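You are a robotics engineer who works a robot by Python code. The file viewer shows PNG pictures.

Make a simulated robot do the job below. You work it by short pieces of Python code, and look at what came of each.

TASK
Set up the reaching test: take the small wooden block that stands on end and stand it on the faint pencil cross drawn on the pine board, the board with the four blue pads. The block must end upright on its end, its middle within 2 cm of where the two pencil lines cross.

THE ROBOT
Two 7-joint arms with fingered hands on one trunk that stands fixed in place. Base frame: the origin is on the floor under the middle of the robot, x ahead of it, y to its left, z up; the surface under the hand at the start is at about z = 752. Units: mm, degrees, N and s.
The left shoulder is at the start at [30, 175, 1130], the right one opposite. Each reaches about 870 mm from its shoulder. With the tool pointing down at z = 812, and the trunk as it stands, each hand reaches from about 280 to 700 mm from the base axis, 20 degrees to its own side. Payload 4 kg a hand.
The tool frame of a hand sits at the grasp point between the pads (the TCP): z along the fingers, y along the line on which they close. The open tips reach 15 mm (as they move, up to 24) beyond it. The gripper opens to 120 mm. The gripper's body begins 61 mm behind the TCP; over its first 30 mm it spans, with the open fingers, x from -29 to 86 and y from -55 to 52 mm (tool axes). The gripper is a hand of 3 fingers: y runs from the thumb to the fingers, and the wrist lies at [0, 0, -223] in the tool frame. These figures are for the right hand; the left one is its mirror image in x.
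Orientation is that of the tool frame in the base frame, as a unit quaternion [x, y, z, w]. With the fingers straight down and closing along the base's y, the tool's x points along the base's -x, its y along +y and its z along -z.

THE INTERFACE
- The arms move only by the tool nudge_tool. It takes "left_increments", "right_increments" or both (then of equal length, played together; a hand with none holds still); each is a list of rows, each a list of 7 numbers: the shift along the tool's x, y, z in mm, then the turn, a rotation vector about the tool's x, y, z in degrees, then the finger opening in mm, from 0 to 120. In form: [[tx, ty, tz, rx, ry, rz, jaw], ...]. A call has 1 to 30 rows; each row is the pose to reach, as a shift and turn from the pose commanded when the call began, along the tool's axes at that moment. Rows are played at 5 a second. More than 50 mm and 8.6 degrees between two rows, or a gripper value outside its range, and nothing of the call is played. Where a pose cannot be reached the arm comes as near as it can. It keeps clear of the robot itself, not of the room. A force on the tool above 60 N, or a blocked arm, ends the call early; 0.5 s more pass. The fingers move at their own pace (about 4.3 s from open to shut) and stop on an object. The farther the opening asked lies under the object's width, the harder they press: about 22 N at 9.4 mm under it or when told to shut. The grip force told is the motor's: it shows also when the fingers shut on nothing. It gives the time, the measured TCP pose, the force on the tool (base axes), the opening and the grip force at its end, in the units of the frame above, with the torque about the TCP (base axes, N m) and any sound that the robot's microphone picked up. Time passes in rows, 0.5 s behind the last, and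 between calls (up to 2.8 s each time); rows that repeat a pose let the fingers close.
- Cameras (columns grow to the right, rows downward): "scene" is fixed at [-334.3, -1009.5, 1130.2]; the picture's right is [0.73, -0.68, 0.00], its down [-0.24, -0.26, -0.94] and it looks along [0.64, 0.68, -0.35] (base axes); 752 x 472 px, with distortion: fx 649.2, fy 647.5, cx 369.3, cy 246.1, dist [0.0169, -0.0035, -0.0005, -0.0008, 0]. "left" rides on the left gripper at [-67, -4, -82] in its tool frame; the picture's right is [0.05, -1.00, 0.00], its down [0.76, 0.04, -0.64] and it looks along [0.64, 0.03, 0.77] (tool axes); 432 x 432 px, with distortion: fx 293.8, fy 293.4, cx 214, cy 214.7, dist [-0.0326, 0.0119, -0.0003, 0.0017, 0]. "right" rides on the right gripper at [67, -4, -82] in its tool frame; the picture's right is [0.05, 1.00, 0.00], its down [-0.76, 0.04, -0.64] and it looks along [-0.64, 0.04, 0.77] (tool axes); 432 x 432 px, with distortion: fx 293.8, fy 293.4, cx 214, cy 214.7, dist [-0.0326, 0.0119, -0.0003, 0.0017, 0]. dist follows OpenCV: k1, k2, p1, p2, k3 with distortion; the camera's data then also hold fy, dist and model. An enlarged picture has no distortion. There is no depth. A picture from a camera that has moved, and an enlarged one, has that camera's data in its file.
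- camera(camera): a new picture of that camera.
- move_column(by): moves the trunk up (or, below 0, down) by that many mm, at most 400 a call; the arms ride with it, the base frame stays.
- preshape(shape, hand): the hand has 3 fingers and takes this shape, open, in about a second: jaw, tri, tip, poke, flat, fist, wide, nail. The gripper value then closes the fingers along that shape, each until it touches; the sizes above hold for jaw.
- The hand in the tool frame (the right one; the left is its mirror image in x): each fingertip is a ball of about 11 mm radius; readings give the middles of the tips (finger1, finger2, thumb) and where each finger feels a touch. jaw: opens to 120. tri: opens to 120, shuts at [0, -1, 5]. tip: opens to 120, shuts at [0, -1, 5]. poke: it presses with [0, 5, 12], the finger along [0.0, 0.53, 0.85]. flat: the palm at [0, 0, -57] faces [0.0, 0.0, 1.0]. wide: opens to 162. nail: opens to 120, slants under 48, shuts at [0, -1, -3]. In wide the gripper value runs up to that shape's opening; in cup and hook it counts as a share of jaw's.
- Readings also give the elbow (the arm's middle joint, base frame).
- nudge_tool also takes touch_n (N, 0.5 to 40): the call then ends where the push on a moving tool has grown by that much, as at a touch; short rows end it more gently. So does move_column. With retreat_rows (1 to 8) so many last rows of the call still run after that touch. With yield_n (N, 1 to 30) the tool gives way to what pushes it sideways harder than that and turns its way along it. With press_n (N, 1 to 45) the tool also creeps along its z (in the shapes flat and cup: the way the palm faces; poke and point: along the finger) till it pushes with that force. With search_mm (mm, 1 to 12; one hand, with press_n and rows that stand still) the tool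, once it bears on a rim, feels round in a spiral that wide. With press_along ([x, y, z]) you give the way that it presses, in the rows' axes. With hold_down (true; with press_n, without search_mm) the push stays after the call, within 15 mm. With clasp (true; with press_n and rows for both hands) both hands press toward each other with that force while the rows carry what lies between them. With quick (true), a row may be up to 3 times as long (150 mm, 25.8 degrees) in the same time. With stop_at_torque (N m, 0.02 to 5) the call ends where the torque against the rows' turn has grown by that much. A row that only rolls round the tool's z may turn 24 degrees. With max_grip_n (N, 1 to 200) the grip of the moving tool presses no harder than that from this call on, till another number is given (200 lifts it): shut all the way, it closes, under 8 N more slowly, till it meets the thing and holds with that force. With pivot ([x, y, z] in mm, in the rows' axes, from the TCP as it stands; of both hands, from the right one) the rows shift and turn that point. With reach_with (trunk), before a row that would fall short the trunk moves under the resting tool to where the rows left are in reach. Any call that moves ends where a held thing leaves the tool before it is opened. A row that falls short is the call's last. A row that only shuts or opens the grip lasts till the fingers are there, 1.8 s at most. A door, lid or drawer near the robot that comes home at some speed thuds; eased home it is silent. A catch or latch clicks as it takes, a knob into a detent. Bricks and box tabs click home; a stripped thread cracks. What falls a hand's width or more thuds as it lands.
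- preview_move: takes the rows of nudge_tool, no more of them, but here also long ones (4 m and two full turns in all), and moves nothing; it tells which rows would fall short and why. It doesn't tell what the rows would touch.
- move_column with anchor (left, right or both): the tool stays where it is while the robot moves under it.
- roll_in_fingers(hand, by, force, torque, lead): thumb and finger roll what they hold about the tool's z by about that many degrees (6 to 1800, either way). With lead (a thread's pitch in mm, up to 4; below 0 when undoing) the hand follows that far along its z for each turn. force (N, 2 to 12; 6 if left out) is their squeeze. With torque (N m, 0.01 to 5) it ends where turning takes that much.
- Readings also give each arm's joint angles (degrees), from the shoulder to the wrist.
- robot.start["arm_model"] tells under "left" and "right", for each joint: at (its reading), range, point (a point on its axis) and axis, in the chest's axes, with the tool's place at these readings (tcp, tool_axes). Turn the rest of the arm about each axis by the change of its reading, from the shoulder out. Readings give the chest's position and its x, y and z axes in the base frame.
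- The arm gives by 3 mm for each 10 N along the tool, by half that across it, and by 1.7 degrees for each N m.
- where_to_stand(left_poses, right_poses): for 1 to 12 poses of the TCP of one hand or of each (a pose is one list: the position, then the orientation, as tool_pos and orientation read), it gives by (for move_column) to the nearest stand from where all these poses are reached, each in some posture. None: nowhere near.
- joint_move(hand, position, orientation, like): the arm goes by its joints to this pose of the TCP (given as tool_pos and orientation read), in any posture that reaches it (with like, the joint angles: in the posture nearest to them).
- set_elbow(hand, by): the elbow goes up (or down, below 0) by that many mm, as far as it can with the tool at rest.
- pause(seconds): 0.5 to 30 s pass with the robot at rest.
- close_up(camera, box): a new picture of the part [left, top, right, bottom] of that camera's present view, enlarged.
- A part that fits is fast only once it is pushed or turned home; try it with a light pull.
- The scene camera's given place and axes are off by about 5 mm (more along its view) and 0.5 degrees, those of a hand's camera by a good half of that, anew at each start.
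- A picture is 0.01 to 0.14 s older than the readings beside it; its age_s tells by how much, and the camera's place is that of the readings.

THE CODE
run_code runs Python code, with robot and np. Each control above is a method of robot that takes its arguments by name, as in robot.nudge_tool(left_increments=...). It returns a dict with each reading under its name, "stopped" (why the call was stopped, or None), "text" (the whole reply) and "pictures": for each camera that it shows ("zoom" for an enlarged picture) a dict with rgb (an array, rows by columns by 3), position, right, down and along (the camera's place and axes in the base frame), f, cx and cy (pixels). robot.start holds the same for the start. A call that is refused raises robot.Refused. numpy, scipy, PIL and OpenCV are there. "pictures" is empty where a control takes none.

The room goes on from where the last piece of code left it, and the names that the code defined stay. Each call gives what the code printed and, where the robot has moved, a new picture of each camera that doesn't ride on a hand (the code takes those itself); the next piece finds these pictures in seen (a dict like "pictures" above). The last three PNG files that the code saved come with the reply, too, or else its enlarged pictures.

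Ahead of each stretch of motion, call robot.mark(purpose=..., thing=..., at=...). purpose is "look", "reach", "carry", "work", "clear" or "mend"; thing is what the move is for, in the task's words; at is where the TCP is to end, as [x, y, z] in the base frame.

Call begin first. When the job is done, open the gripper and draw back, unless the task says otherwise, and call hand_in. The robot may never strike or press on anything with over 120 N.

Request:
begin()

```text
The code runs in /workdir/runs/start0.
t: 0.0
left_tool_pos: [518.1, -30.2, 971.5]
left_orientation: [0.0, 1.0, 0.0, -0.001]
left_contact_force: [-0.7, -0.5, 0.9]
left_moment: [0.02, 0.0, 0.01]
left_opening: 119.9
left_gripper_force: 0.1
left_shape: jaw
left_fingertips: [[-14.9, 71.2, 5.0], [14.4, 71.1, 4.8], [0.0, -72.0, 2.8]]
left_joint angles: [-34.1, 53.4, -16.7, 81.2, -6.2, 54.8, 117.0]
left_elbow: [273.4, 93.9, 1342.2]
right_tool_pos: [38.1, -561.8, 1043.6]
right_orientation: [0.0, 1.0, 0.0, 0.0]
right_contact_force: [0.4, -0.3, 0.5]
right_moment: [0.01, 0.01, 0.01]
right_opening: 119.8
right_gripper_force: 0.0
right_shape: jaw
right_fingertips: [[15.5, 70.1, 4.7], [-14.6, 69.7, 5.1], [0.1, -71.7, 2.7]]
right_joint angles: [-7.3, -30.0, -72.0, 113.9, -41.8, 61.8, -141.1]
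right_elbow: [-122.3, -327.0, 1387.4]
trunk travel left (down, up): [-191.0, 349.0]
chest position: [0.5, 0.2, 1128.7]
chest axes: [[1.0, 0.0002, -0.0002], [-0.0002, 1.0, 0.0], [0.0002, 0.0, 1.0]]
at 0 s; pictures: scene
```

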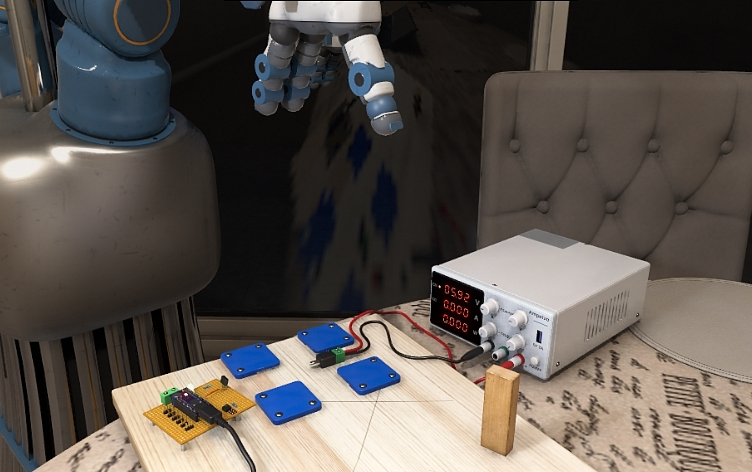

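```python
from PIL import Image
print(robot.start.keys())
print({k:v for k,v in robot.start['pictures']['scene'].items() if k!='rgb'})
def save(p,name):
    Image.fromarray(np.asarray(p['rgb']).astype(np.uint8)).save(name)
r=robot.camera(camera='right'); pr=r['pictures']['right']; save(pr,'r0.png'); print({k:v for k,v in pr.items() if k!='rgb'})
r=robot.camera(camera='left'); pl=r['pictures']['left']; save(pl,'l0.png'); print({k:v for k,v in pl.items() if k!='rgb'})
r=robot.close_up(camera='scene',box=[290,310,560,472]); z0=r['pictures']['zoom']; save(z0,'z0.png'); print({k:v for k,v in z0.items() if k!='rgb'})
print(r['text'])
```

```text
dict_keys(['stopped', 'text', 't', 'left_tool_pos', 'left_orientation', 'left_contact_force', 'left_moment', 'left_opening', 'left_gripper_force', 'left_shape', 'left_fingertips', 'left_joint angles', 'left_elbow', 'right_tool_pos', 'right_orientation', 'right_contact_force', 'right_moment', 'right_opening', 'right_gripper_force', 'right_shape', 'right_fingertips', 'right_joint angles', 'right_elbow', 'trunk travel left (down, up)', 'chest position', 'chest axes', 'pictures', 'arm_model'])
{'position': array([ -334.3, -1009.5,  1130.2]), 'right': array([ 0.732 , -0.6813,  0.    ]), 'down': array([-0.2408, -0.2587, -0.9354]), 'along': array([ 0.6374,  0.6847, -0.3535]), 'f': 649.2, 'cx': 369.3, 'cy': 246.1, 'fy': 647.5, 'dist': array([ 0.0169, -0.0035, -0.0005, -0.0008,  0.    ]), 'model': 'radial', 'age_s': 0.076}
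{'position': array([ -30.7, -564.3, 1125.8]), 'right': array([-5.310e-02,  9.986e-01,  8.000e-04]), 'down': array([0.7653, 0.0402, 0.6425]), 'along': array([ 0.6415,  0.0347, -0.7663]), 'f': 293.8, 'cx': 214.0, 'cy': 214.7, 'fy': 293.4, 'dist': array([-0.0326,  0.0119, -0.0003,  0.0017,  0.    ]), 'model': 'radial', 'age_s': 0.029}
{'position': array([ 586.2,  -32.7, 1052.3]), 'right': array([-5.370e-02, -9.986e-01,  2.000e-04]), 'down': array([-0.764 ,  0.0412,  0.644 ]), 'along': array([-0.6431,  0.0344, -0.7651]), 'f': 293.8, 'cx': 214.0, 'cy': 214.7, 'fy': 293.4, 'dist': array([-0.0326,  0.0119, -0.0003,  0.0017,  0.    ]), 'model': 'radial', 'age_s': 0.032}
{'position': array([ -334.3, -1009.5,  1130.2]), 'right': array([ 0.732 , -0.6813,  0.    ]), 'down': array([-0.2408, -0.2587, -0.9354]), 'along': array([ 0.6374,  0.6847, -0.3535]), 'f': 1809.3, 'cx': 220.9, 'cy': -168.7, 'age_s': 0.076}
2.79 times; it has an f, cx and cy of its own
at 0 s; pictures: r0.png, l0.png, z0.png
```

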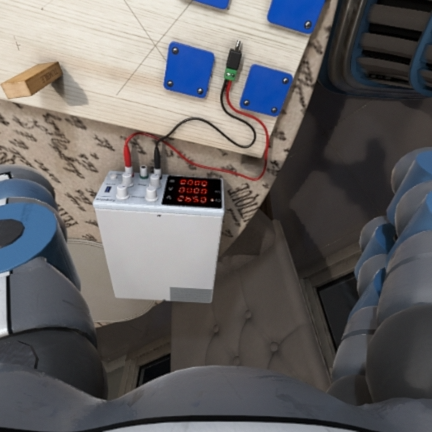

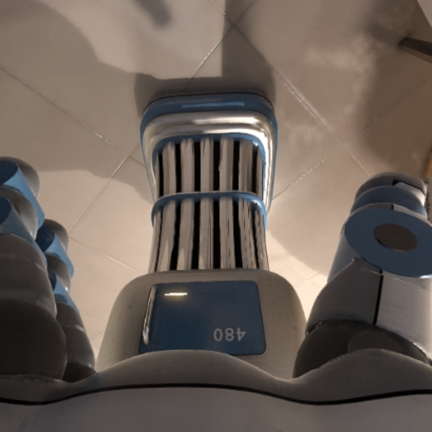

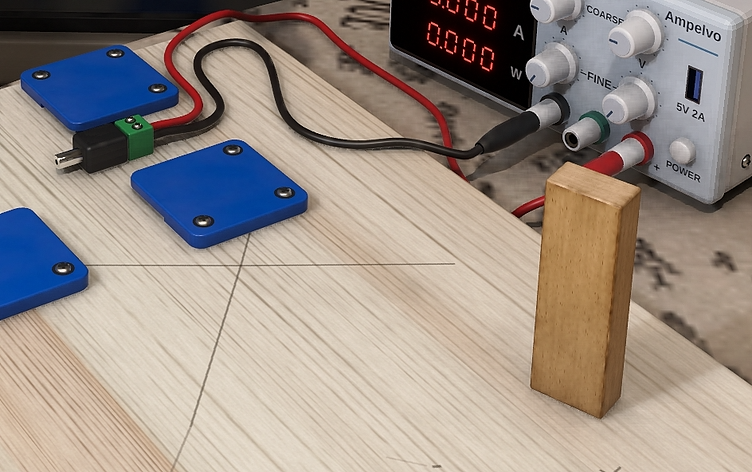

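```python
def meta(p): return {k:v for k,v in p.items() if k!='rgb'}
r=robot.close_up(camera='scene',box=[440,355,560,465]); zb=r['pictures']['zoom']; save(zb,'zb.png'); print(meta(zb), zb['rgb'].shape)
r=robot.close_up(camera='right',box=[0,35,90,125]); zrb=r['pictures']['zoom']; save(zrb,'zrb.png'); print(meta(zrb), zrb['rgb'].shape)
r=robot.close_up(camera='right',box=[100,0,220,120]); zrc=r['pictures']['zoom']; save(zrc,'zrc.png'); print(meta(zrc), zrc['rgb'].shape)
```

```text
{'position': array([ -334.3, -1009.5,  1130.2]), 'right': array([ 0.732 , -0.6813,  0.    ]), 'down': array([-0.2408, -0.2587, -0.9354]), 'along': array([ 0.6374,  0.6847, -0.3535]), 'f': 2781.1, 'cx': -183.6, 'cy': -467.4, 'age_s': 0.076} (472, 752, 3)
{'position': array([ -30.7, -564.3, 1125.8]), 'right': array([-5.310e-02,  9.986e-01,  8.000e-04]), 'down': array([0.7653, 0.0402, 0.6425]), 'along': array([ 0.6415,  0.0347, -0.7663]), 'f': 1348.7, 'cx': 1007.2, 'cy': 846.3, 'age_s': 0.029} (432, 432, 3)
{'position': array([ -30.7, -564.3, 1125.8]), 'right': array([-5.310e-02,  9.986e-01,  8.000e-04]), 'down': array([0.7653, 0.0402, 0.6425]), 'along': array([ 0.6415,  0.0347, -0.7663]), 'f': 1025.1, 'cx': 408.6, 'cy': 763.7, 'age_s': 0.029} (432, 432, 3)
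at 0 s; pictures: zb.png, zrb.png, zrc.png
```

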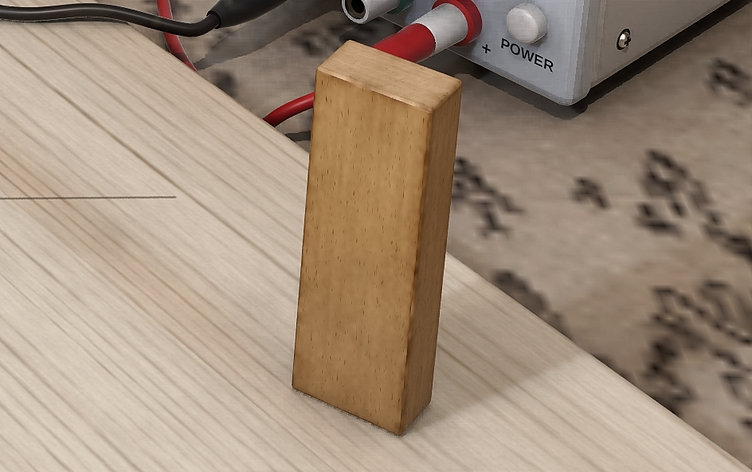

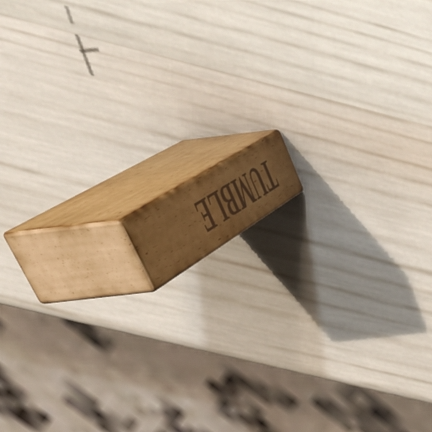

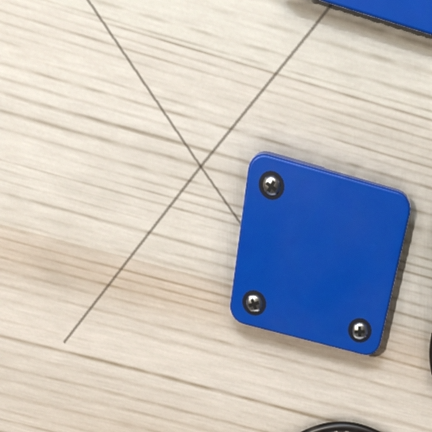

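```python
import cv2
def ray(p,u,v):
    if 'dist' in p:
        K=np.array([[p['f'],0,p['cx']],[0,p.get('fy',p['f']),p['cy']],[0,0,1.]])
        x,y=cv2.undistortPoints(np.array([[[u,v]]],float),K,np.array(p['dist'],float))[0,0]
    else:
        x=(u-p['cx'])/p['f']; y=(v-p['cy'])/p['f']
    d=np.array(p['along'])+x*np.array(p['right'])+y*np.array(p['down'])
    return np.array(p['position'],float), d/np.linalg.norm(d)
def tri(*rs):
    A=np.zeros((3,3));b=np.zeros(3)
    for o,d in rs:
        M=np.eye(3)-np.outer(d,d);A+=M;b+=M@o
    X=np.linalg.solve(A,b)
    return X,[np.linalg.norm(np.cross(X-o,d)) for o,d in rs]
def onz(r,z):
    o,d=r; return o+d*(z-o[2])/d[2]
np.set_printoptions(precision=1,suppress=True)
P={'cross':((z0,242,264.5),(zrc,201,166)),'end':((z0,455,264),(zrc,65,342)),
's1':((z0,203,221),(zrc,271,184)),'s2':((z0,285,192),(zrc,254,302)),'s3':((z0,233,149),(zrc,360,329)),
'A':((zb,317,69),(zrb,122,220)),'B':((zb,350,41),(zrb,155,290)),'C':((zb,463,82),(zrb,42,303)),'D':((zb,433,112),(zrb,4,233)),
'Ab':((zb,292,387),(zrb,278,129)),'Db':((zb,401,435),(zrb,184,140))}
X={}
for k,(a,b) in P.items():
    X[k],e=tri(ray(*a),ray(*b)); print(k,X[k],np.array(e))
print(robot.start['arm_model']['right'])
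```

```text
cross [  34.  -624.2  768.4] [0.2 0.2]
end [  88.8 -674.1  768.1] [0. 0.]
s1 [  36.3 -602.2  774.6] [0.1 0.1]
s2 [  70.6 -608.8  774.9] [0. 0.]
s3 [  77.1 -574.3  775.2] [0. 0.]
A [  54.5 -734.   843. ] [0. 0.]
B [  67.6 -732.1  843.1] [0.2 0.2]
C [  71.4 -756.   843.1] [0.2 0.2]
D [  58.2 -758.3  843. ] [0. 0.]
Ab [  54.1 -733.9  768.8] [0. 0.]
Db [  58.  -757.5  768.4] [0.3 0.3]
{'at': [-7.28, -30.01, -72.02, 113.85, -41.83, 61.79, -141.1], 'range': [[-129.0, 129.0], [-84.0, 118.0], [-147.0, 147.0], [2.0, 147.0], [-164.0, 164.0], [-115.0, 115.0], [-172.0, 172.0]], 'point': [[29.8, -120.1, -150.1], [29.8, -174.9, 0.2], [-19.8, -210.5, 79.2], [-121.5, -326.2, 257.7], [-77.8, -418.6, 234.9], [37.8, -561.8, 136.1], [37.8, -561.8, 66.1]], 'axis': [[0.0002, 0.3429, -0.9394], [-0.1267, 0.9318, 0.3401], [-0.4963, -0.3564, 0.7917], [0.7778, 0.2226, 0.5878], [0.5535, -0.6858, -0.4726], [0.7783, 0.628, 0.0001], [0.0002, 0.0, -1.0]], 'slides': [False, False, False, False, False, False, False], 'tcp': [37.8, -561.9, -86.5], 'tool_axes': [[-1.0, 0.0, -0.0002], [0.0, 1.0, 0.0], [0.0002, 0.0, -1.0]]}
at 0 s; pictures: none, as the robot has not moved
```

```python
from scipy.spatial.transform import Rotation as Rot, Slerp
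# pad edge near the cross
e1=onz(ray(zrc,248,168),773.5); e2=onz(ray(zrc,231,305),773.5)
t=(e2-e1)/np.linalg.norm(e2-e1); n=np.array([-t[1],t[0],0]); print(e1,e2,np.degrees(np.arctan2(t[1],t[0])),'cross-edge',(e1-X['cross'])@n)
sc=robot.start['pictures']['scene']
print('psu top front corners',tri(ray(sc,553,310),ray(pr,93,205)),tri(ray(sc,432,267),ray(pr,224,209)))
print('red terminal',tri(ray(sc,519,361),ray(pr,128,172)))
ctr=np.mean([X[k] for k in 'ABCD'],0); w=(X['A']+X['B']+X['Ab']-X['C']-X['D']-X['Db']); ang=np.degrees(np.arctan2(w[1],w[0]))-90
print(ctr,ang)
R0=Rot.from_quat([0,1,0,0])
def Ryaw(a): return Rot.from_euler('z',a,degrees=True)*R0
cmd={'p':np.array(robot.start['right_tool_pos'],float),'R':Rot.from_quat(robot.start['right_orientation']),'j':120.}
def rows_of(poses):
    out=[]
    for p,R,j in poses:
        out.append([*map(float,cmd['R'].inv().apply(p-cmd['p'])),*map(float,(cmd['R'].inv()*R).as_rotvec(degrees=True)),float(j)])
    return out
def sm(s): s=np.clip(s,0,1); return s*s*(3-2*s)
Rg=Ryaw(ang-90)
pg=np.array([ctr[0],ctr[1],824.])+Rg.apply([0,1.2,0])
pa=pg+[0,0,66]
def bez(ps,s):
    ps=[np.array(p,float) for p in ps]
    while len(ps)>1: ps=[a+(b-a)*s for a,b in zip(ps[:-1],ps[1:])]
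    return ps[0]
N=16
sl=Slerp([0,1],Rot.concatenate([cmd['R'],Rg]))
path=[(bez([cmd['p'],pa+[0,0,70],pa],sm(i/N)),sl(sm(i/N)),120+(50-120)*min(1,i/(N-1))) for i in range(1,N+1)]
rows=rows_of(path); print(np.array(rows))
print(robot.preview_move(right_increments=rows_of(path+[(pg,Rg,50),(pg+[0,0,30],Rg,50),(np.array([34,-626,854.]),Ryaw(-101),50),(np.array([34,-626,824.]),Ryaw(-101),50)]))['text'])
```

```text
[  32.7 -609.2  773.5] [  72.3 -616.5  773.5] -10.563287356866276 cross-edge 14.594819523455467
psu top front corners (array([ 202.9, -703.8,  838. ]), [np.float64(0.43300526404116013), np.float64(0.4330052640411894)]) (array([ 204. , -539.3,  834.5]), [np.float64(0.8622599711028778), np.float64(0.8622599711029563)])
red terminal (array([ 195.9, -674.5,  769. ]), [np.float64(0.4614343985250241), np.float64(0.4614343985249371)])
[  62.9 -745.1  843. ] 9.092968063165813
[[  -0.6   -4.1    1.9    0.     0.     0.9  115.3]
 [  -2.2  -15.4    7.2    0.     0.     3.5  110.7]
 [  -4.6  -32.2   15.3    0.     0.     7.5  106. ]
 [  -7.5  -52.8   25.8    0.     0.    12.6  101.3]
 [ -10.7  -75.1   38.     0.     0.    18.8   96.7]
 [ -13.9  -97.5   51.5    0.     0.    25.6   92. ]
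 [ -16.9 -118.7   65.8    0.     0.    32.9   87.3]
 [ -19.5 -137.3   80.2    0.     0.    40.5   82.7]
 [ -21.7 -152.8   94.4    0.     0.    48.    78. ]
 [ -23.4 -164.8  107.9    0.     0.    55.3   73.3]
 [ -24.6 -173.3  120.4    0.     0.    62.1   68.7]
 [ -25.4 -178.6  131.4    0.     0.    68.3   64. ]
 [ -25.8 -181.5  140.6    0.     0.    73.4   59.3]
 [ -26.  -182.8  147.6    0.     0.    77.4   54.7]
 [ -26.  -183.1  152.     0.     0.    80.    50. ]
 [ -26.  -183.1  153.6    0.     0.    80.9   50. ]]
every row is in reach
right fingertips at the last pose, as now bent (base frame): [[106.0, -625.0, 818.0], [100.0, -654.0, 818.0], [-37.0, -612.0, 820.0]]
at 0 s; pictures: scene
```

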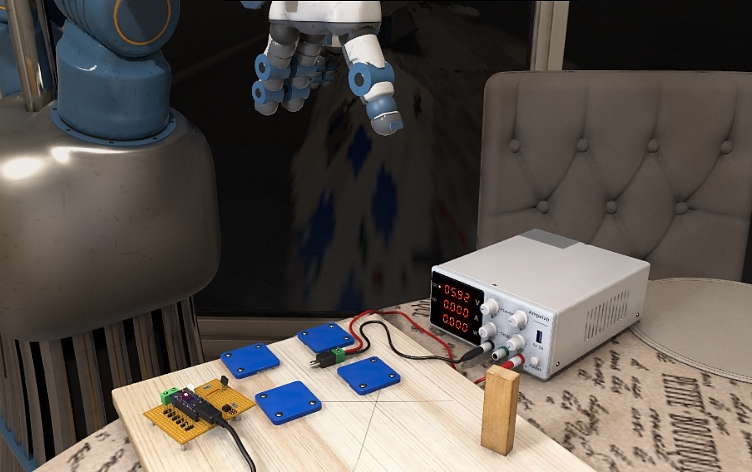

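```python
def go(path,**kw):
    r=robot.nudge_tool(right_increments=rows_of(path),**kw)
    if r['stopped'] is None:
        cmd['p'],cmd['R'],cmd['j']=np.array(path[-1][0],float),path[-1][1],path[-1][2]
    else:
        cmd['p']=np.array(r['right_tool_pos'],float); cmd['R']=Rot.from_quat(r['right_orientation'])
    print('\n'.join(l for l in r['text'].splitlines() if not l.startswith('left') and not l.startswith('chest')))
    return r
robot.mark(purpose='reach',thing='small wooden block',at=[float(v) for v in pg])
r=go(path)
p1=robot.camera(camera='right')['pictures']['right']; save(p1,'r1.png'); print(meta(p1))
```

```text
t: 3.7
right_tool_pos: [64.6, -746.0, 889.8]
right_orientation: [0.649, 0.761, 0.001, -0.001]
right_contact_force: [0.3, 0.1, -0.2]
right_moment: [-0.01, -0.01, 0.02]
right_opening: 49.4
right_gripper_force: 0.0
right_shape: jaw
right_fingertips: [[15.2, 36.0, 5.2], [-15.3, 34.7, 4.5], [-0.3, -36.2, 2.6]]
right_joint angles: [-66.9, -49.0, -126.8, 67.3, -47.2, 62.8, -70.6]
right_elbow: [-49.1, -483.2, 1230.4]
right joints allow a turn about the tool's z of: [250.0, -110.0]
trunk travel left (down, up): [-191.0, 349.0]
{'position': array([  49.5, -679.8,  973.4]), 'right': array([ 1. ,  0.2, -0. ]), 'down': array([ 0.2, -0.8,  0.6]), 'along': array([ 0.1, -0.6, -0.8]), 'f': 293.8, 'cx': 214.0, 'cy': 214.7, 'fy': 293.4, 'dist': array([-0.,  0., -0.,  0.,  0.]), 'model': 'radial', 'age_s': 0.02}
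at 4 s; pictures: scene, r1.png
```

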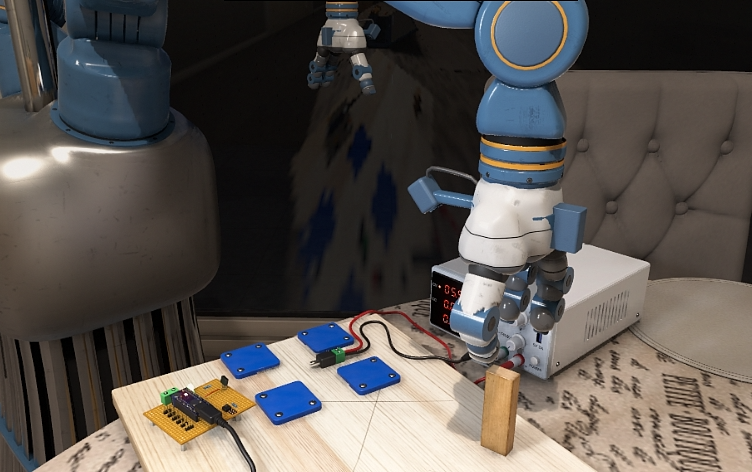

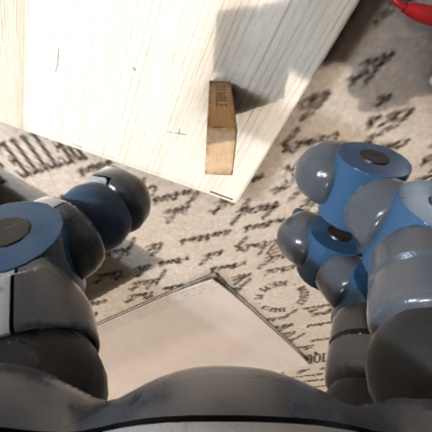

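```python
def proj(p,Xw):
    d=np.array(Xw,float)-p['position']; c=np.array([d@p['right'],d@p['down'],d@p['along']])
    if 'dist' in p:
        K=np.array([[p['f'],0,p['cx']],[0,p.get('fy',p['f']),p['cy']],[0,0,1.]])
        return cv2.projectPoints(c[None],np.zeros(3),np.zeros(3),K,np.array(p['dist'],float))[0][0,0]
    return np.array([p['cx']+p['f']*c[0]/c[2],p['cy']+p['f']*c[1]/c[2]])
z1=robot.close_up(camera='right',box=[160,68,280,188])['pictures']['zoom']; save(z1,'z1.png')
for k in ['A','B','C','D','Ab']: print(k,proj(z1,X[k]))
z2=robot.close_up(camera='scene',box=[430,270,590,400])['pictures']['zoom']
Rm=Rot.from_quat(r['right_orientation']); tips=[np.array(r['right_tool_pos'])+Rm.apply(t) for t in r['right_fingertips']]
im=np.ascontiguousarray(z2['rgb']).astype(np.uint8).copy()
for t in tips:
    u=proj(z2,t); rad=11*z2['f']/((t-z2['position'])@z2['along']); cv2.circle(im,(int(u[0]),int(u[1])),int(rad),(0,255,0),1)
Image.fromarray(im).save('z2.png')
im=cv2.resize(np.ascontiguousarray(p1['rgb']).astype(np.uint8),None,fx=2,fy=2)
for t in tips:
    u=proj(p1,t)*2+.5; rad=2*11*p1['f']/((t-p1['position'])@p1['along']); cv2.circle(im,(int(u[0]),int(u[1])),int(rad),(0,255,0),1)
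Image.fromarray(im).save('r1o.png')
```

```text
A [144.9 201.8]
B [247.6 208.7]
C [233.3 370. ]
D [140.3 366.4]
Ab [157.6  38.4]
at 4 s; pictures: z1.png, z2.png, r1o.png
```

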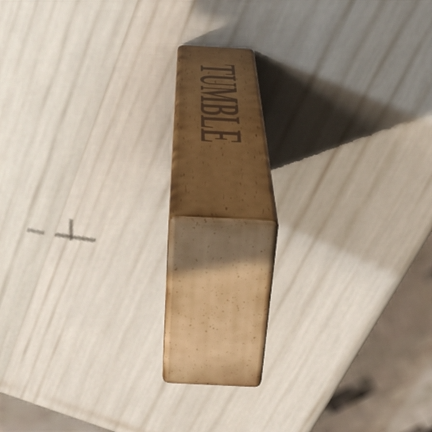

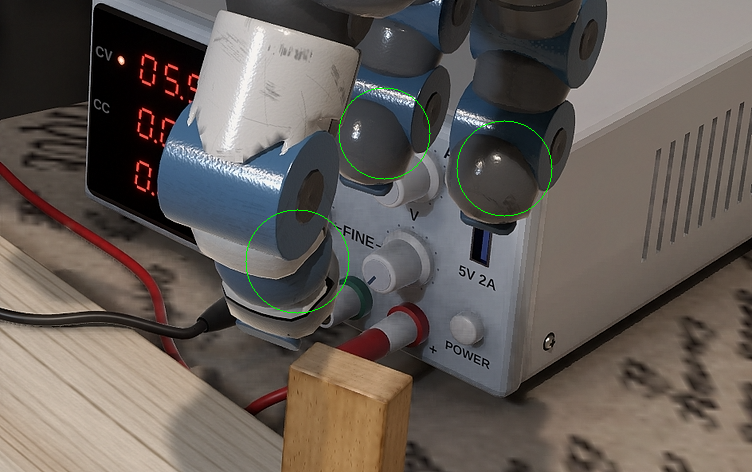

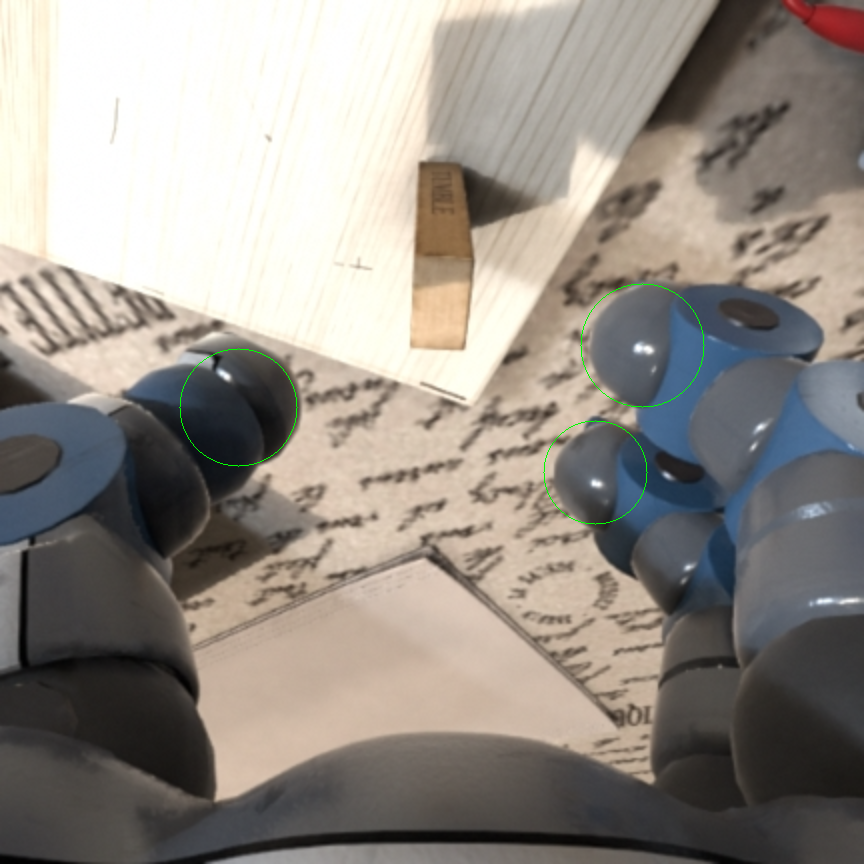

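```python
from scipy.optimize import least_squares
obs=[]
for k,(a,b) in P.items():
    obs.append((k,'s',*a)); obs.append((k,'h',*b))
for k,u,v in [('A',170,217),('B',278,222),('C',261,386),('D',163,383),('Ab',178,46)]: obs.append((k,'h',z1,u,v))
keys=list(P)
fixed=[(tips[0],'s',z2,377,141),(tips[1],'s',z2,498,177),(tips[0],'h',p1,322.3,172.2),(tips[1],'h',p1,300,235)]
def adj(p,e):
    B=np.array([p['right'],p['down'],p['along']]).T
    B2=B@Rot.from_rotvec(e[3:],degrees=True).as_matrix()
    q=dict(p); q['position']=np.array(p['position'])+B@e[:3]; q['right'],q['down'],q['along']=B2.T
    return q
def res(x):
    E={'s':x[:6],'h':x[6:12]}; Y=dict(zip(keys,x[12:].reshape(-1,3))); o=[]
    for k,c,p,u,v in obs:
        q=adj(p,E[c]); d=(Y[k]-q['position'])@q['along']
        o+=list((proj(q,Y[k])-[u,v])*d/p['f']/0.5)
    for t,c,p,u,v in fixed:
        q=adj(p,E[c]); d=(t-q['position'])@q['along']
        o+=list((proj(q,t)-[u,v])*d/p['f']/1.0)
    o+=list(x[:6]/[3,3,6,.4,.4,.4])+list(x[6:12]/[2,2,3,.3,.3,.3])
    return np.array(o)
s=least_squares(res,np.r_[np.zeros(12),np.array([X[k] for k in keys]).ravel()])
np.set_printoptions(precision=2)
Es,Eh=s.x[:6],s.x[6:12]; Y=dict(zip(keys,s.x[12:].reshape(-1,3)))
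print(Es,Eh,s.cost); [print(k,v) for k,v in Y.items()]
print(s.fun)
ctr2=np.mean([Y[k] for k in 'ABCD'],0); w=(Y['A']+Y['B']-Y['C']-Y['D']); print(ctr2,np.degrees(np.arctan2(w[1],w[0]))-90)
print('in tool',Rm.inv().apply(ctr2-np.array(r['right_tool_pos'])), cmd['p'])
```

```text
[ 1.54 -1.01  0.15  0.08  0.06 -0.16] [-1.49 -0.4   0.29 -0.32  0.01 -0.33] 5.189324988838013
cross [  35.77 -626.17  770.99]
end [  90.67 -675.65  770.67]
s1 [  37.96 -604.23  777.22]
s2 [  72.1  -610.73  777.58]
s3 [  78.4  -576.45  777.99]
A [  56.38 -735.2   845.18]
B [  69.73 -733.17  845.13]
C [  73.68 -757.15  845.21]
D [  60.26 -759.46  845.24]
Ab [  56.25 -735.21  771.11]
Db [  60.36 -758.81  770.73]
[-0.3   0.09 -0.18  0.23  0.   -0.    0.   -0.    0.27 -0.07  0.16 -0.2
 -0.04  0.01 -0.03  0.03 -0.15  0.05 -0.09  0.12 -0.    0.01 -0.16 -0.
  0.21 -0.1   0.48  0.24  0.66 -0.31  0.22  0.24  0.16 -0.06 -0.45  0.12
  0.13 -0.14  0.21 -0.38 -0.23  0.12 -0.14  0.22  0.1  -0.15 -0.65  0.21
 -0.76 -0.47  0.07 -0.66  0.18  0.18 -0.44  0.33 -0.82  0.36  1.24  0.11
  0.49  0.35  0.51 -0.34  0.02  0.21  0.14 -0.41 -0.74 -0.2   0.1  -1.05
  0.02 -1.11]
[  65.01 -746.25  845.19] 9.214361263504784
in tool [-0.43  0.36 44.61] [  64.13 -744.91  890.  ]
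at 4 s; pictures: none, as the robot has not moved
```

```python
pg=cmd['p']+Rg.apply([-0.4,1.3,0]); pg[2]=825.
p0=cmd['p'].copy(); N=7
path=[(p0+(pg-p0)*sm(i/N),Rg,50-20*i/N) for i in range(1,N+1)]+[(pg,Rg,0),(pg,Rg,0)]
robot.mark(purpose='reach',thing='small wooden block',at=[float(v) for v in pg])
r=go(path,max_grip_n=8)
p2=robot.camera(camera='right')['pictures']['right']; save(p2,'r2.png')
z3=robot.close_up(camera='scene',box=[420,330,580,465])['pictures']['zoom']; save(z3,'z3.png')
rg=r
```

```text
t: 7.6
right_tool_pos: [65.5, -746.7, 823.8]
right_orientation: [0.649, 0.761, 0.001, -0.001]
right_contact_force: [-0.9, -0.3, -0.5]
right_mean force: [0.08, 0.03, -0.22]
right_moment: [-0.02, 0.01, 0.02]
right_opening: 7.0
right_gripper_force: 5.9
right_shape: jaw
right_fingertips: [[16.4, 14.1, 4.9], [-16.2, 12.9, 4.2], [-0.2, -14.3, 3.6]]
right_touch: [[12.7, 6.7, 4.6], [-8.6, 9.8, 3.9], [4.1, -4.9, 2.6]]
right_joint angles: [-67.8, -57.9, -124.7, 65.1, -55.9, 60.3, -67.6]
right_elbow: [-56.8, -494.0, 1183.1]
right joints allow a turn about the tool's z of: [250.0, -110.0]
trunk travel left (down, up): [-191.0, 349.0]
at 8 s; pictures: scene, r2.png, z3.png
```

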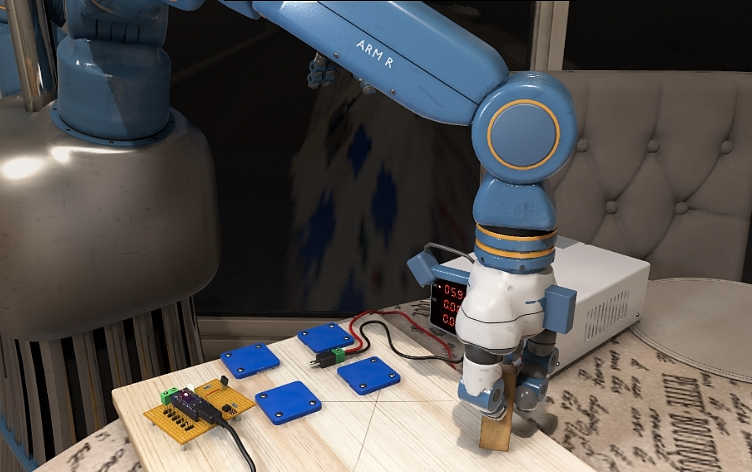

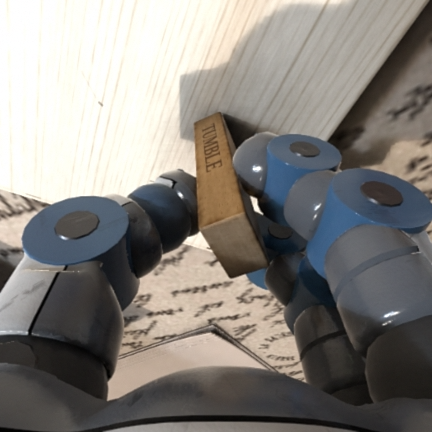

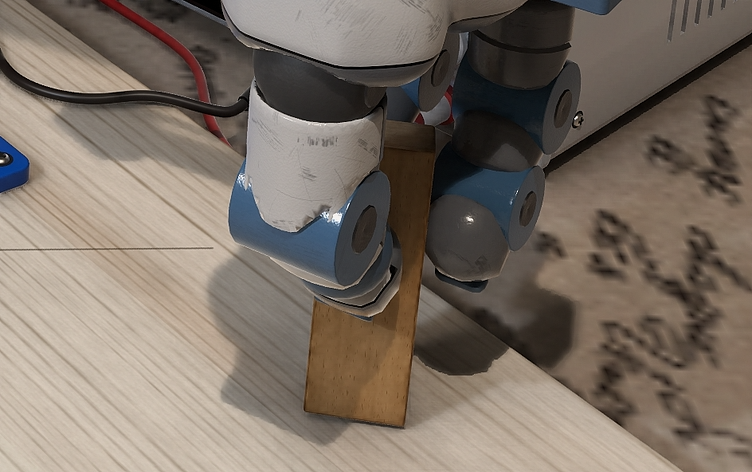

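```python
r_=robot.close_up(camera='right',box=[140,105,320,285]); z4=r_['pictures']['zoom']; print(r_['text'])
Image.fromarray(cv2.resize(np.ascontiguousarray(z4['rgb']).astype(np.uint8),None,fx=2,fy=2,interpolation=cv2.INTER_CUBIC)).save('z4.png')
z5=robot.close_up(camera='scene',box=[450,355,550,460])['pictures']['zoom']
im=(255*(np.asarray(z5['rgb'])/255.)**0.7).astype(np.uint8)
Image.fromarray(cv2.resize(im,None,fx=2,fy=2,interpolation=cv2.INTER_CUBIC)).save('z5.png')
```

```text
2.38 times; it has an f, cx and cy of its own
at 8 s; pictures: z4.png, z5.png
```

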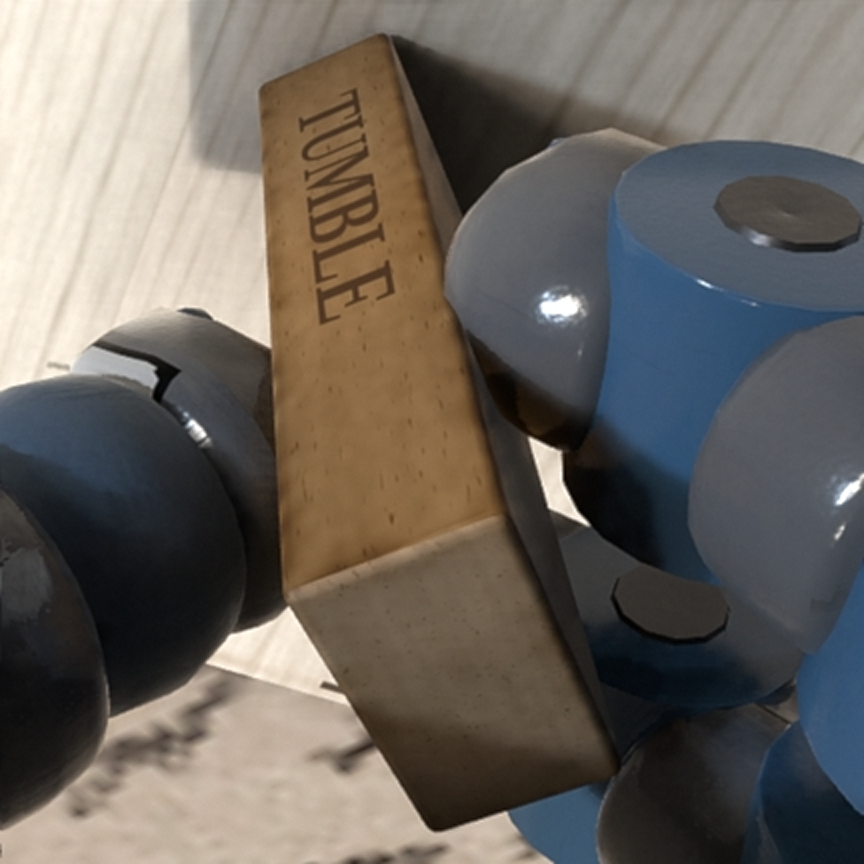

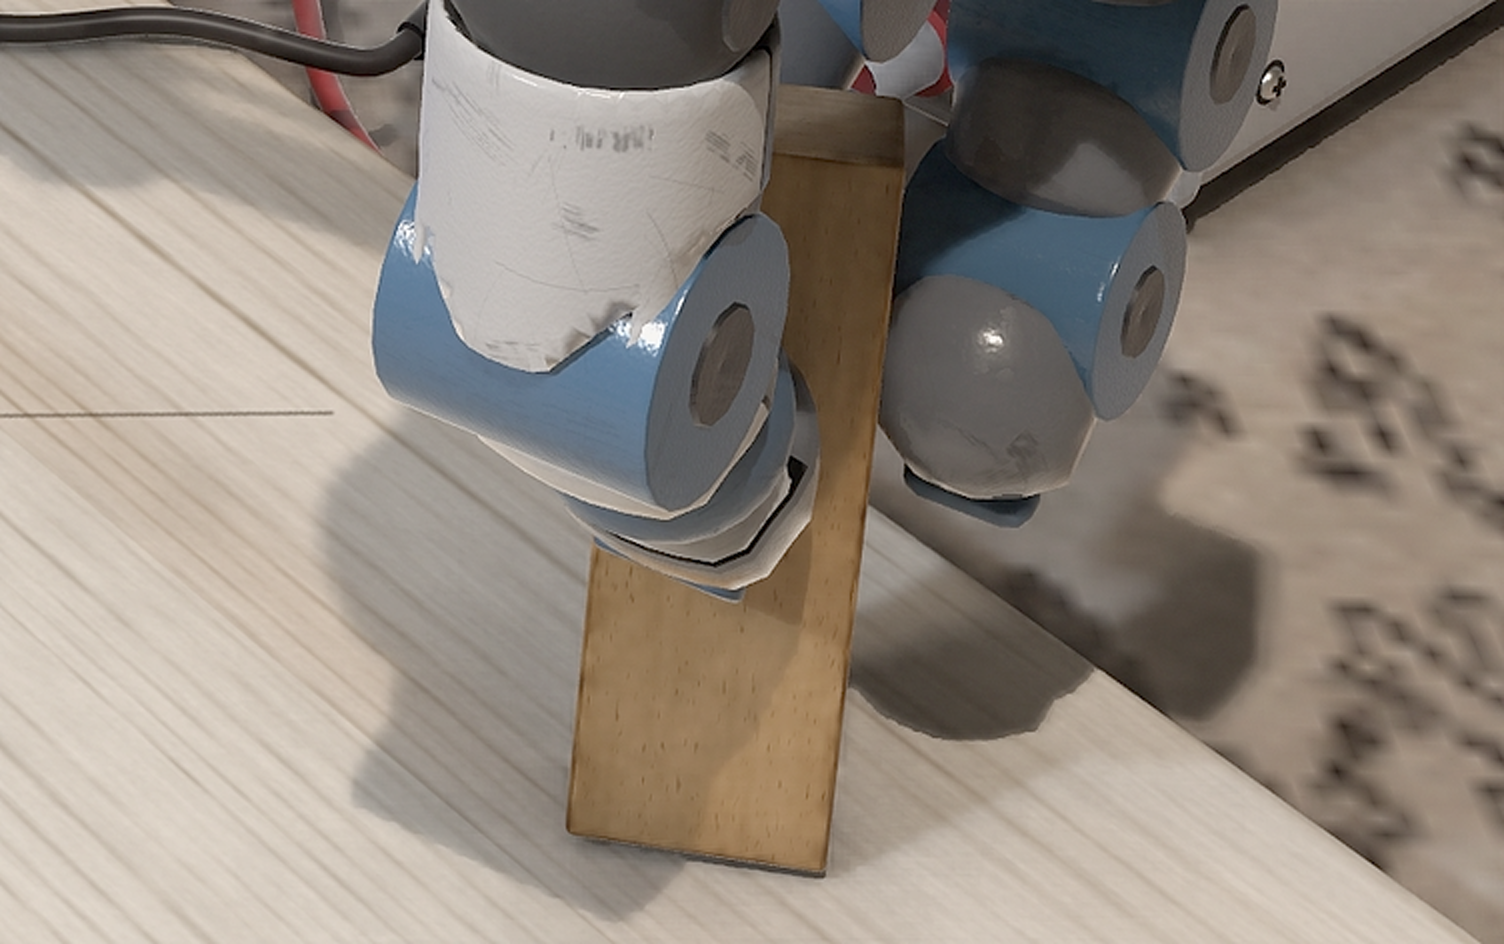

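```python
SG={'A':(-1,1,1),'B':(1,1,1),'C':(1,-1,1),'D':(-1,-1,1),'Ab':(-1,1,-1),'Bb':(1,1,-1),'Cb':(1,-1,-1),'Db':(-1,-1,-1)}
half=np.array([13.8,24.2,74.3])/2
def fitblock(ob,x0):
    def f(x):
        R=Rot.from_rotvec(x[3:],degrees=True); o=[]
        for k,c,p,u,v in ob:
            q=adj(p,Es if c=='s' else Eh); W=x[:3]+R.apply(half*SG[k]); d=(W-q['position'])@q['along']
            o+=list((proj(q,W)-[u,v])*d/p['f'])
        return np.array(o)
    s=least_squares(f,x0); R=Rot.from_rotvec(s.x[3:],degrees=True)
    ax=R.apply([0,0,1]); nx=R.apply([1,0,0])
    print('centre',s.x[:3],'axis',ax*57.3,'tilt',np.degrees(np.arccos(ax[2])),'yaw',np.degrees(np.arctan2(nx[1],nx[0])),'rms',np.sqrt(np.mean(s.fun**2)))
    print('  bottom z',[round(float((s.x[:3]+R.apply(half*SG[k]))[2]),2) for k in ['Ab','Bb','Cb','Db']])
    return s.x[:3],R
h2=lambda u:(u-.5)/2
oh=[(k,'h',z4,h2(u),h2(v)) for k,u,v in [('A',285,595),('B',505,513),('C',621,772),('D',432,833),('Ab',259,87),('Bb',388,32)]]
os_=[(k,'s',z5,h2(u),h2(v)) for k,u,v in [('C',903,99),('D',904,169),('Ab',566,832),('Db',826,873)]]
x0=[65,-746,808,0,0,30]
fitblock(oh,x0); cb,Rb=fitblock(oh+os_,x0)
Rm=Rot.from_quat(rg['right_orientation']); pm=np.array(rg['right_tool_pos'])
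for t in rg['right_fingertips']+rg['right_touch']: print(Rb.inv().apply(pm+Rm.apply(t)-cb))
```

```text
centre [  66.3  -741.71  810.84] axis [ 4.08  1.52 57.13] tilt 4.353282323920516 yaw 34.905195261410924 rms 0.11380696758990139
  bottom z [774.53, 773.52, 773.06, 774.08]
centre [  66.51 -742.82  809.19] axis [ 4.22  1.23 57.13] tilt 4.396673239183539 yaw 34.86343965442991 rms 0.289676516181605
  bottom z [772.95, 771.94, 771.35, 772.36]
[16.04  6.31 10.8 ]
[  0.77 -22.53  11.  ]
[-16.76   3.68   9.73]
[ 7.76  6.19 10.49]
[  1.26 -14.33  11.16]
[-6.53  3.51 11.49]
at 8 s; pictures: none, as the robot has not moved
```

```python
zB=770.9
def place_pose(cb,Rb,r,h,yaw=79.4,xy=None):
    # commanded pose which puts the block upright with its foot h over the board
    Rt=Rot.from_euler('z',yaw,degrees=True); dR=Rt*Rb.inv()
    xy=Y['cross'][:2] if xy is None else xy
    ct=np.array([xy[0],xy[1],zB+half[2]+h])
    pm=np.array(r['right_tool_pos'])
    pnew=ct+dR.apply(pm-cb)
    return cmd['p']+(pnew-pm), dR*cmd['R']
pp,Rp=place_pose(cb,Rb,rg,14)
print(pp,Rp.as_quat())
p0=cmd['p'].copy(); sl=Slerp([0,1],Rot.concatenate([cmd['R'],Rp])); N=14
path=[(bez([p0,p0+[0,0,50],pp+[0,0,30],pp],sm(i/N)),sl(sm((i-1.5)/(N-2))),0) for i in range(1,N+1)]
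print(np.array(rows_of(path)))
pv=robot.preview_move(right_increments=rows_of(path))['text']; print(pv)
if 'every row is in reach' in pv:
    robot.mark(purpose='carry',thing='small wooden block',at=[float(pp[0]),float(pp[1]),float(pp[2]-14)])
    r=go(path,max_grip_n=8); rc=r
    z6=robot.close_up(camera='right',box=[130,85,330,285])['pictures']['zoom']
    def save2(p,name,g=0.75):
        im=(255*(np.asarray(p['rgb'])/255.)**g).astype(np.uint8)
        Image.fromarray(cv2.resize(im,None,fx=2,fy=2,interpolation=cv2.INTER_CUBIC)).save(name)
    save2(z6,'z6.png')
    z7=robot.close_up(camera='scene',box=[315,295,435,420])['pictures']['zoom']; save2(z7,'z7.png')
```

```text
[  37.21 -629.01  837.66] [0.31 0.95 0.04 0.01]
[[  0.08  -0.01  -2.15   0.     0.     0.     0.  ]
 [  1.06  -0.08  -7.79  -0.02   0.01  -0.23   0.  ]
 [  4.59  -0.37 -15.37  -0.17   0.1   -1.91   0.  ]
 [ 12.19  -0.98 -23.25  -0.44   0.25  -5.     0.  ]
 [ 24.47  -1.97 -29.97  -0.81   0.46  -9.16   0.  ]
 [ 40.82  -3.28 -34.5   -1.24   0.7  -14.1    0.  ]
 [ 59.55  -4.78 -36.33  -1.72   0.97 -19.5    0.  ]
 [ 78.27  -6.29 -35.44  -2.21   1.25 -25.06   0.  ]
 [ 94.63  -7.6  -32.26  -2.68   1.52 -30.46   0.  ]
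 [106.91  -8.59 -27.56  -3.12   1.76 -35.4    0.  ]
 [114.5   -9.2  -22.28  -3.49   1.97 -39.57   0.  ]
 [118.04  -9.48 -17.43  -3.76   2.12 -42.65   0.  ]
 [119.02  -9.56 -13.96  -3.91   2.21 -44.34   0.  ]
 [119.09  -9.57 -12.66  -3.93   2.22 -44.57   0.  ]]
every row is in reach
right fingertips at the last pose, as now bent (base frame): [[33.0, -608.0, 833.0], [58.0, -628.0, 834.0], [29.0, -640.0, 833.0]]
t: 10.9
right_tool_pos: [38.0, -629.9, 836.8]
right_orientation: [0.31, 0.95, 0.038, 0.006]
right_contact_force: [-1.0, 0.4, -0.5]
right_moment: [-0.02, 0.0, 0.03]
right_opening: 6.8
right_gripper_force: 5.5
right_shape: jaw
right_fingertips: [[16.4, 14.1, 4.9], [-16.2, 12.9, 4.2], [-0.2, -14.3, 3.6]]
right_touch: [[11.9, 6.6, 3.6], [-8.0, 9.0, 4.0], [4.3, -5.5, 3.0]]
right_joint angles: [-47.1, -51.6, -113.7, 97.9, -61.8, 52.9, -100.5]
right_elbow: [-127.8, -447.4, 1240.7]
right joints allow a turn about the tool's z of: [290.0, -80.0]
trunk travel left (down, up): [-191.0, 349.0]
at 11 s; pictures: scene, z6.png, z7.png
```

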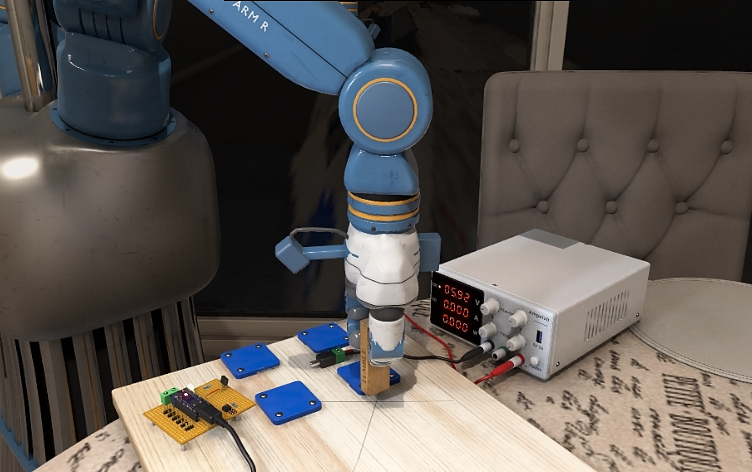

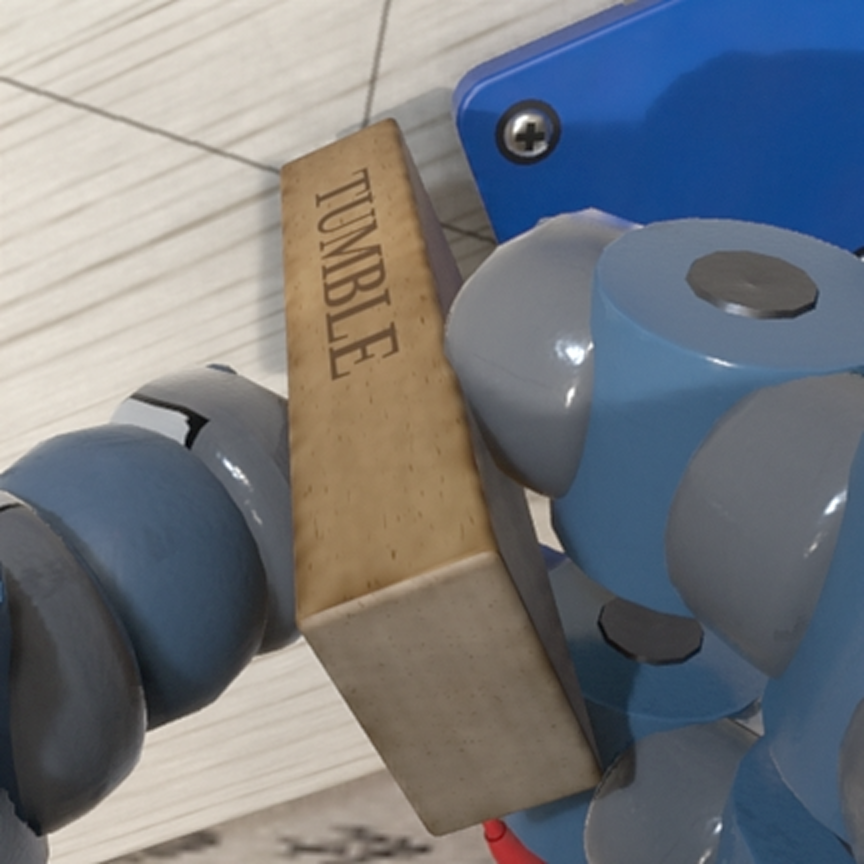

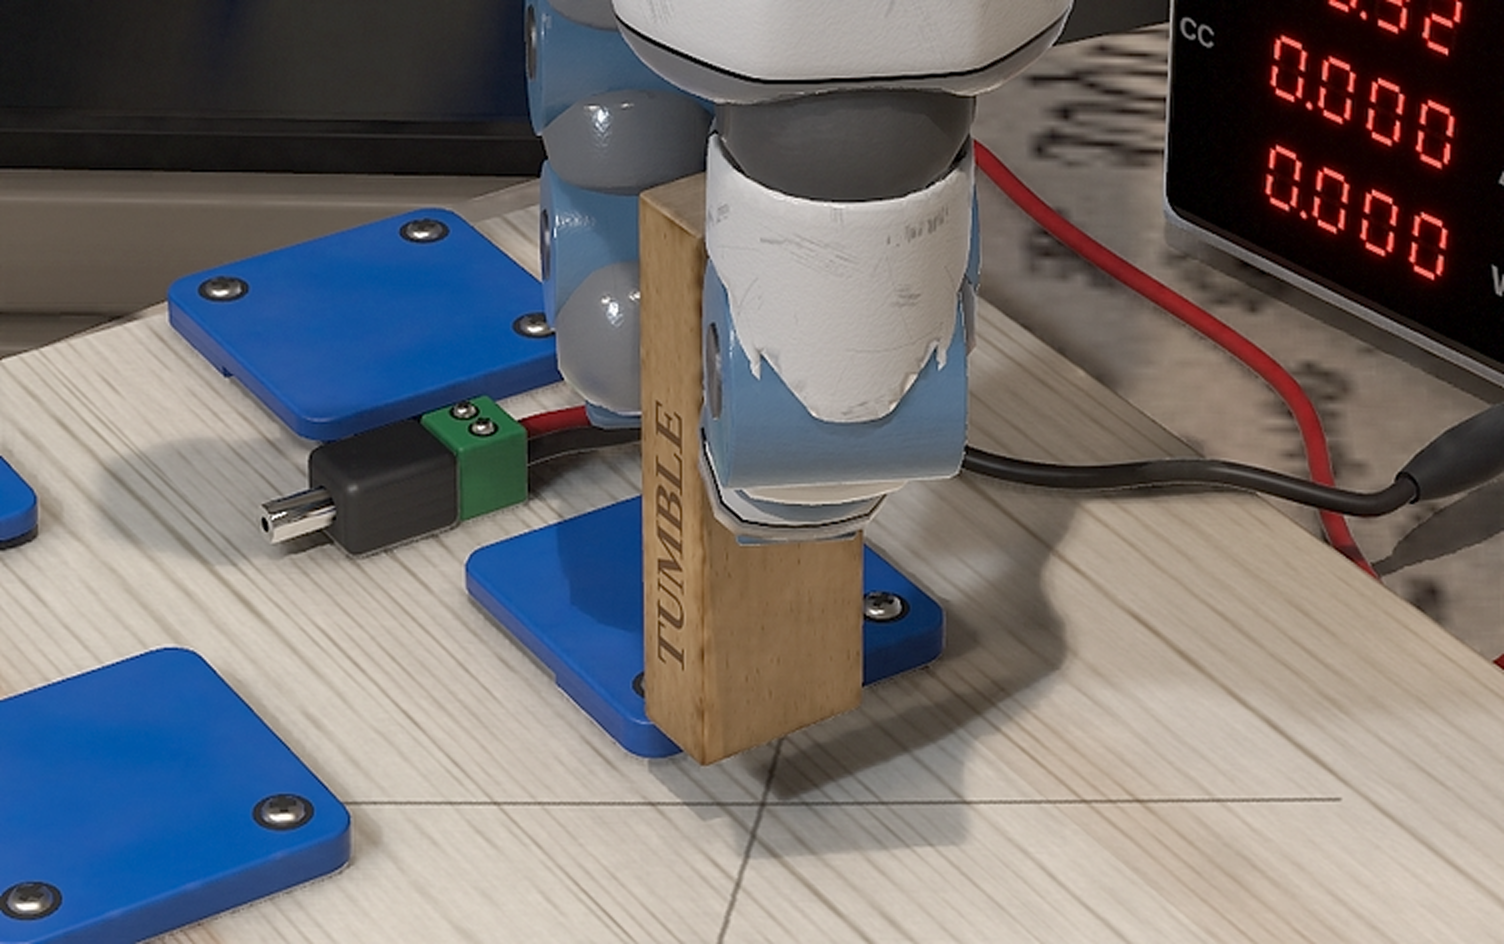

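```python
oh=[(k,'h',z6,h2(u),h2(v)) for k,u,v in [('A',298,624),('B',495,548),('C',603,781),('D',434,838),('Ab',280,166),('Bb',394,116)]]
os_=[(k,'s',z7,h2(u),h2(v)) for k,u,v in [('B',639,191),('A',699,238),('Bb',645,714),('Ab',704,767),('Db',863,706)]]
x0=[36,-626,822,0,0,79]
fitblock(oh,x0); fitblock(os_,x0); cb2,Rb2=fitblock(oh+os_,x0)
print(Y['cross'], onz(ray(adj(z7,Es),h2(765),h2(802)),zB), tri(ray(adj(z0,Es),203,221),ray(adj(z6,Eh),h2(529),h2(133))))
```

```text
centre [  36.04 -623.26  821.02] axis [-0.65 -0.11 57.3 ] tilt 0.6637642382191283 yaw 80.24564113420996 rms 0.1413963456959014
  bottom z [783.72, 783.77, 784.04, 783.98]
centre [  34.12 -625.29  821.89] axis [-0.8  -0.14 57.29] tilt 0.8106183732194311 yaw 79.79878344663389 rms 0.07234895160491775
  bottom z [784.55, 784.61, 784.94, 784.87]
centre [  36.12 -623.41  820.49] axis [-0.5   0.01 57.3 ] tilt 0.501783359547115 yaw 79.88838023315262 rms 0.22800687560189095
  bottom z [783.23, 783.25, 783.45, 783.44]
[  35.77 -626.17  770.99] [  35.89 -626.07  770.9 ] (array([  38.73, -603.47,  776.56]), [np.float64(0.15384165928188867), np.float64(0.1538416592817816)])
at 11 s; pictures: none, as the robot has not moved
```

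```python
p0=cmd['p'].copy(); dR=Rot.from_euler('y',0.6,degrees=True); R1=dR*cmd['R']; sl=Slerp([0,1],Rot.concatenate([cmd['R'],R1]))
ds=[3,7,10,11.5,12.5,13.3,14.1,14.9,15.7,16.5]
path=[(p0+np.array([0.2,-2.0,0])*min(1,d/10)-[0,0,d],sl(min(1,d/10)),0) for d in ds]
robot.mark(purpose='carry',thing='small wooden block',at=[float(p0[0]),float(p0[1]-2),float(p0[2]-13.5)])
r=go(path,touch_n=2.0,max_grip_n=8); rd=r; print(r['stopped'])
z8=robot.close_up(camera='right',box=[130,85,330,285])['pictures']['zoom']; save2(z8,'z8.png')
z9=robot.close_up(camera='scene',box=[315,295,435,420])['pictures']['zoom']; save2(z9,'z9.png')
```

```text
t: 13.1
right_tool_pos: [36.8, -631.1, 823.2]
right_orientation: [0.311, 0.95, 0.036, 0.0]
right_contact_force: [-0.3, -0.1, 0.0]
right_moment: [0.05, 0.03, -0.03]
right_opening: 6.4
right_gripper_force: 5.8
right_shape: jaw
right_fingertips: [[15.8, 13.7, 4.9], [-16.2, 12.9, 4.2], [-0.2, -14.3, 3.6]]
right_touch: [[11.5, 6.9, 4.1], [-7.9, 9.1, 4.0], [3.8, -5.1, 2.8]]
right_joint angles: [-48.8, -52.7, -115.4, 97.0, -63.4, 52.5, -99.5]
right_elbow: [-126.5, -453.1, 1230.5]
right joints allow a turn about the tool's z of: [290.0, -80.0]
trunk travel left (down, up): [-191.0, 349.0]
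stopped in row 9 (right hand): the force on the tool changed by as much as was asked; the commanded pose now lies on the row's line, as far along as the tool got
stopped in row 9 (right hand): the force on the tool changed by as much as was asked; the commanded pose now lies on the row's line, as far along as the tool got
at 13 s; pictures: scene, z8.png, z9.png
```

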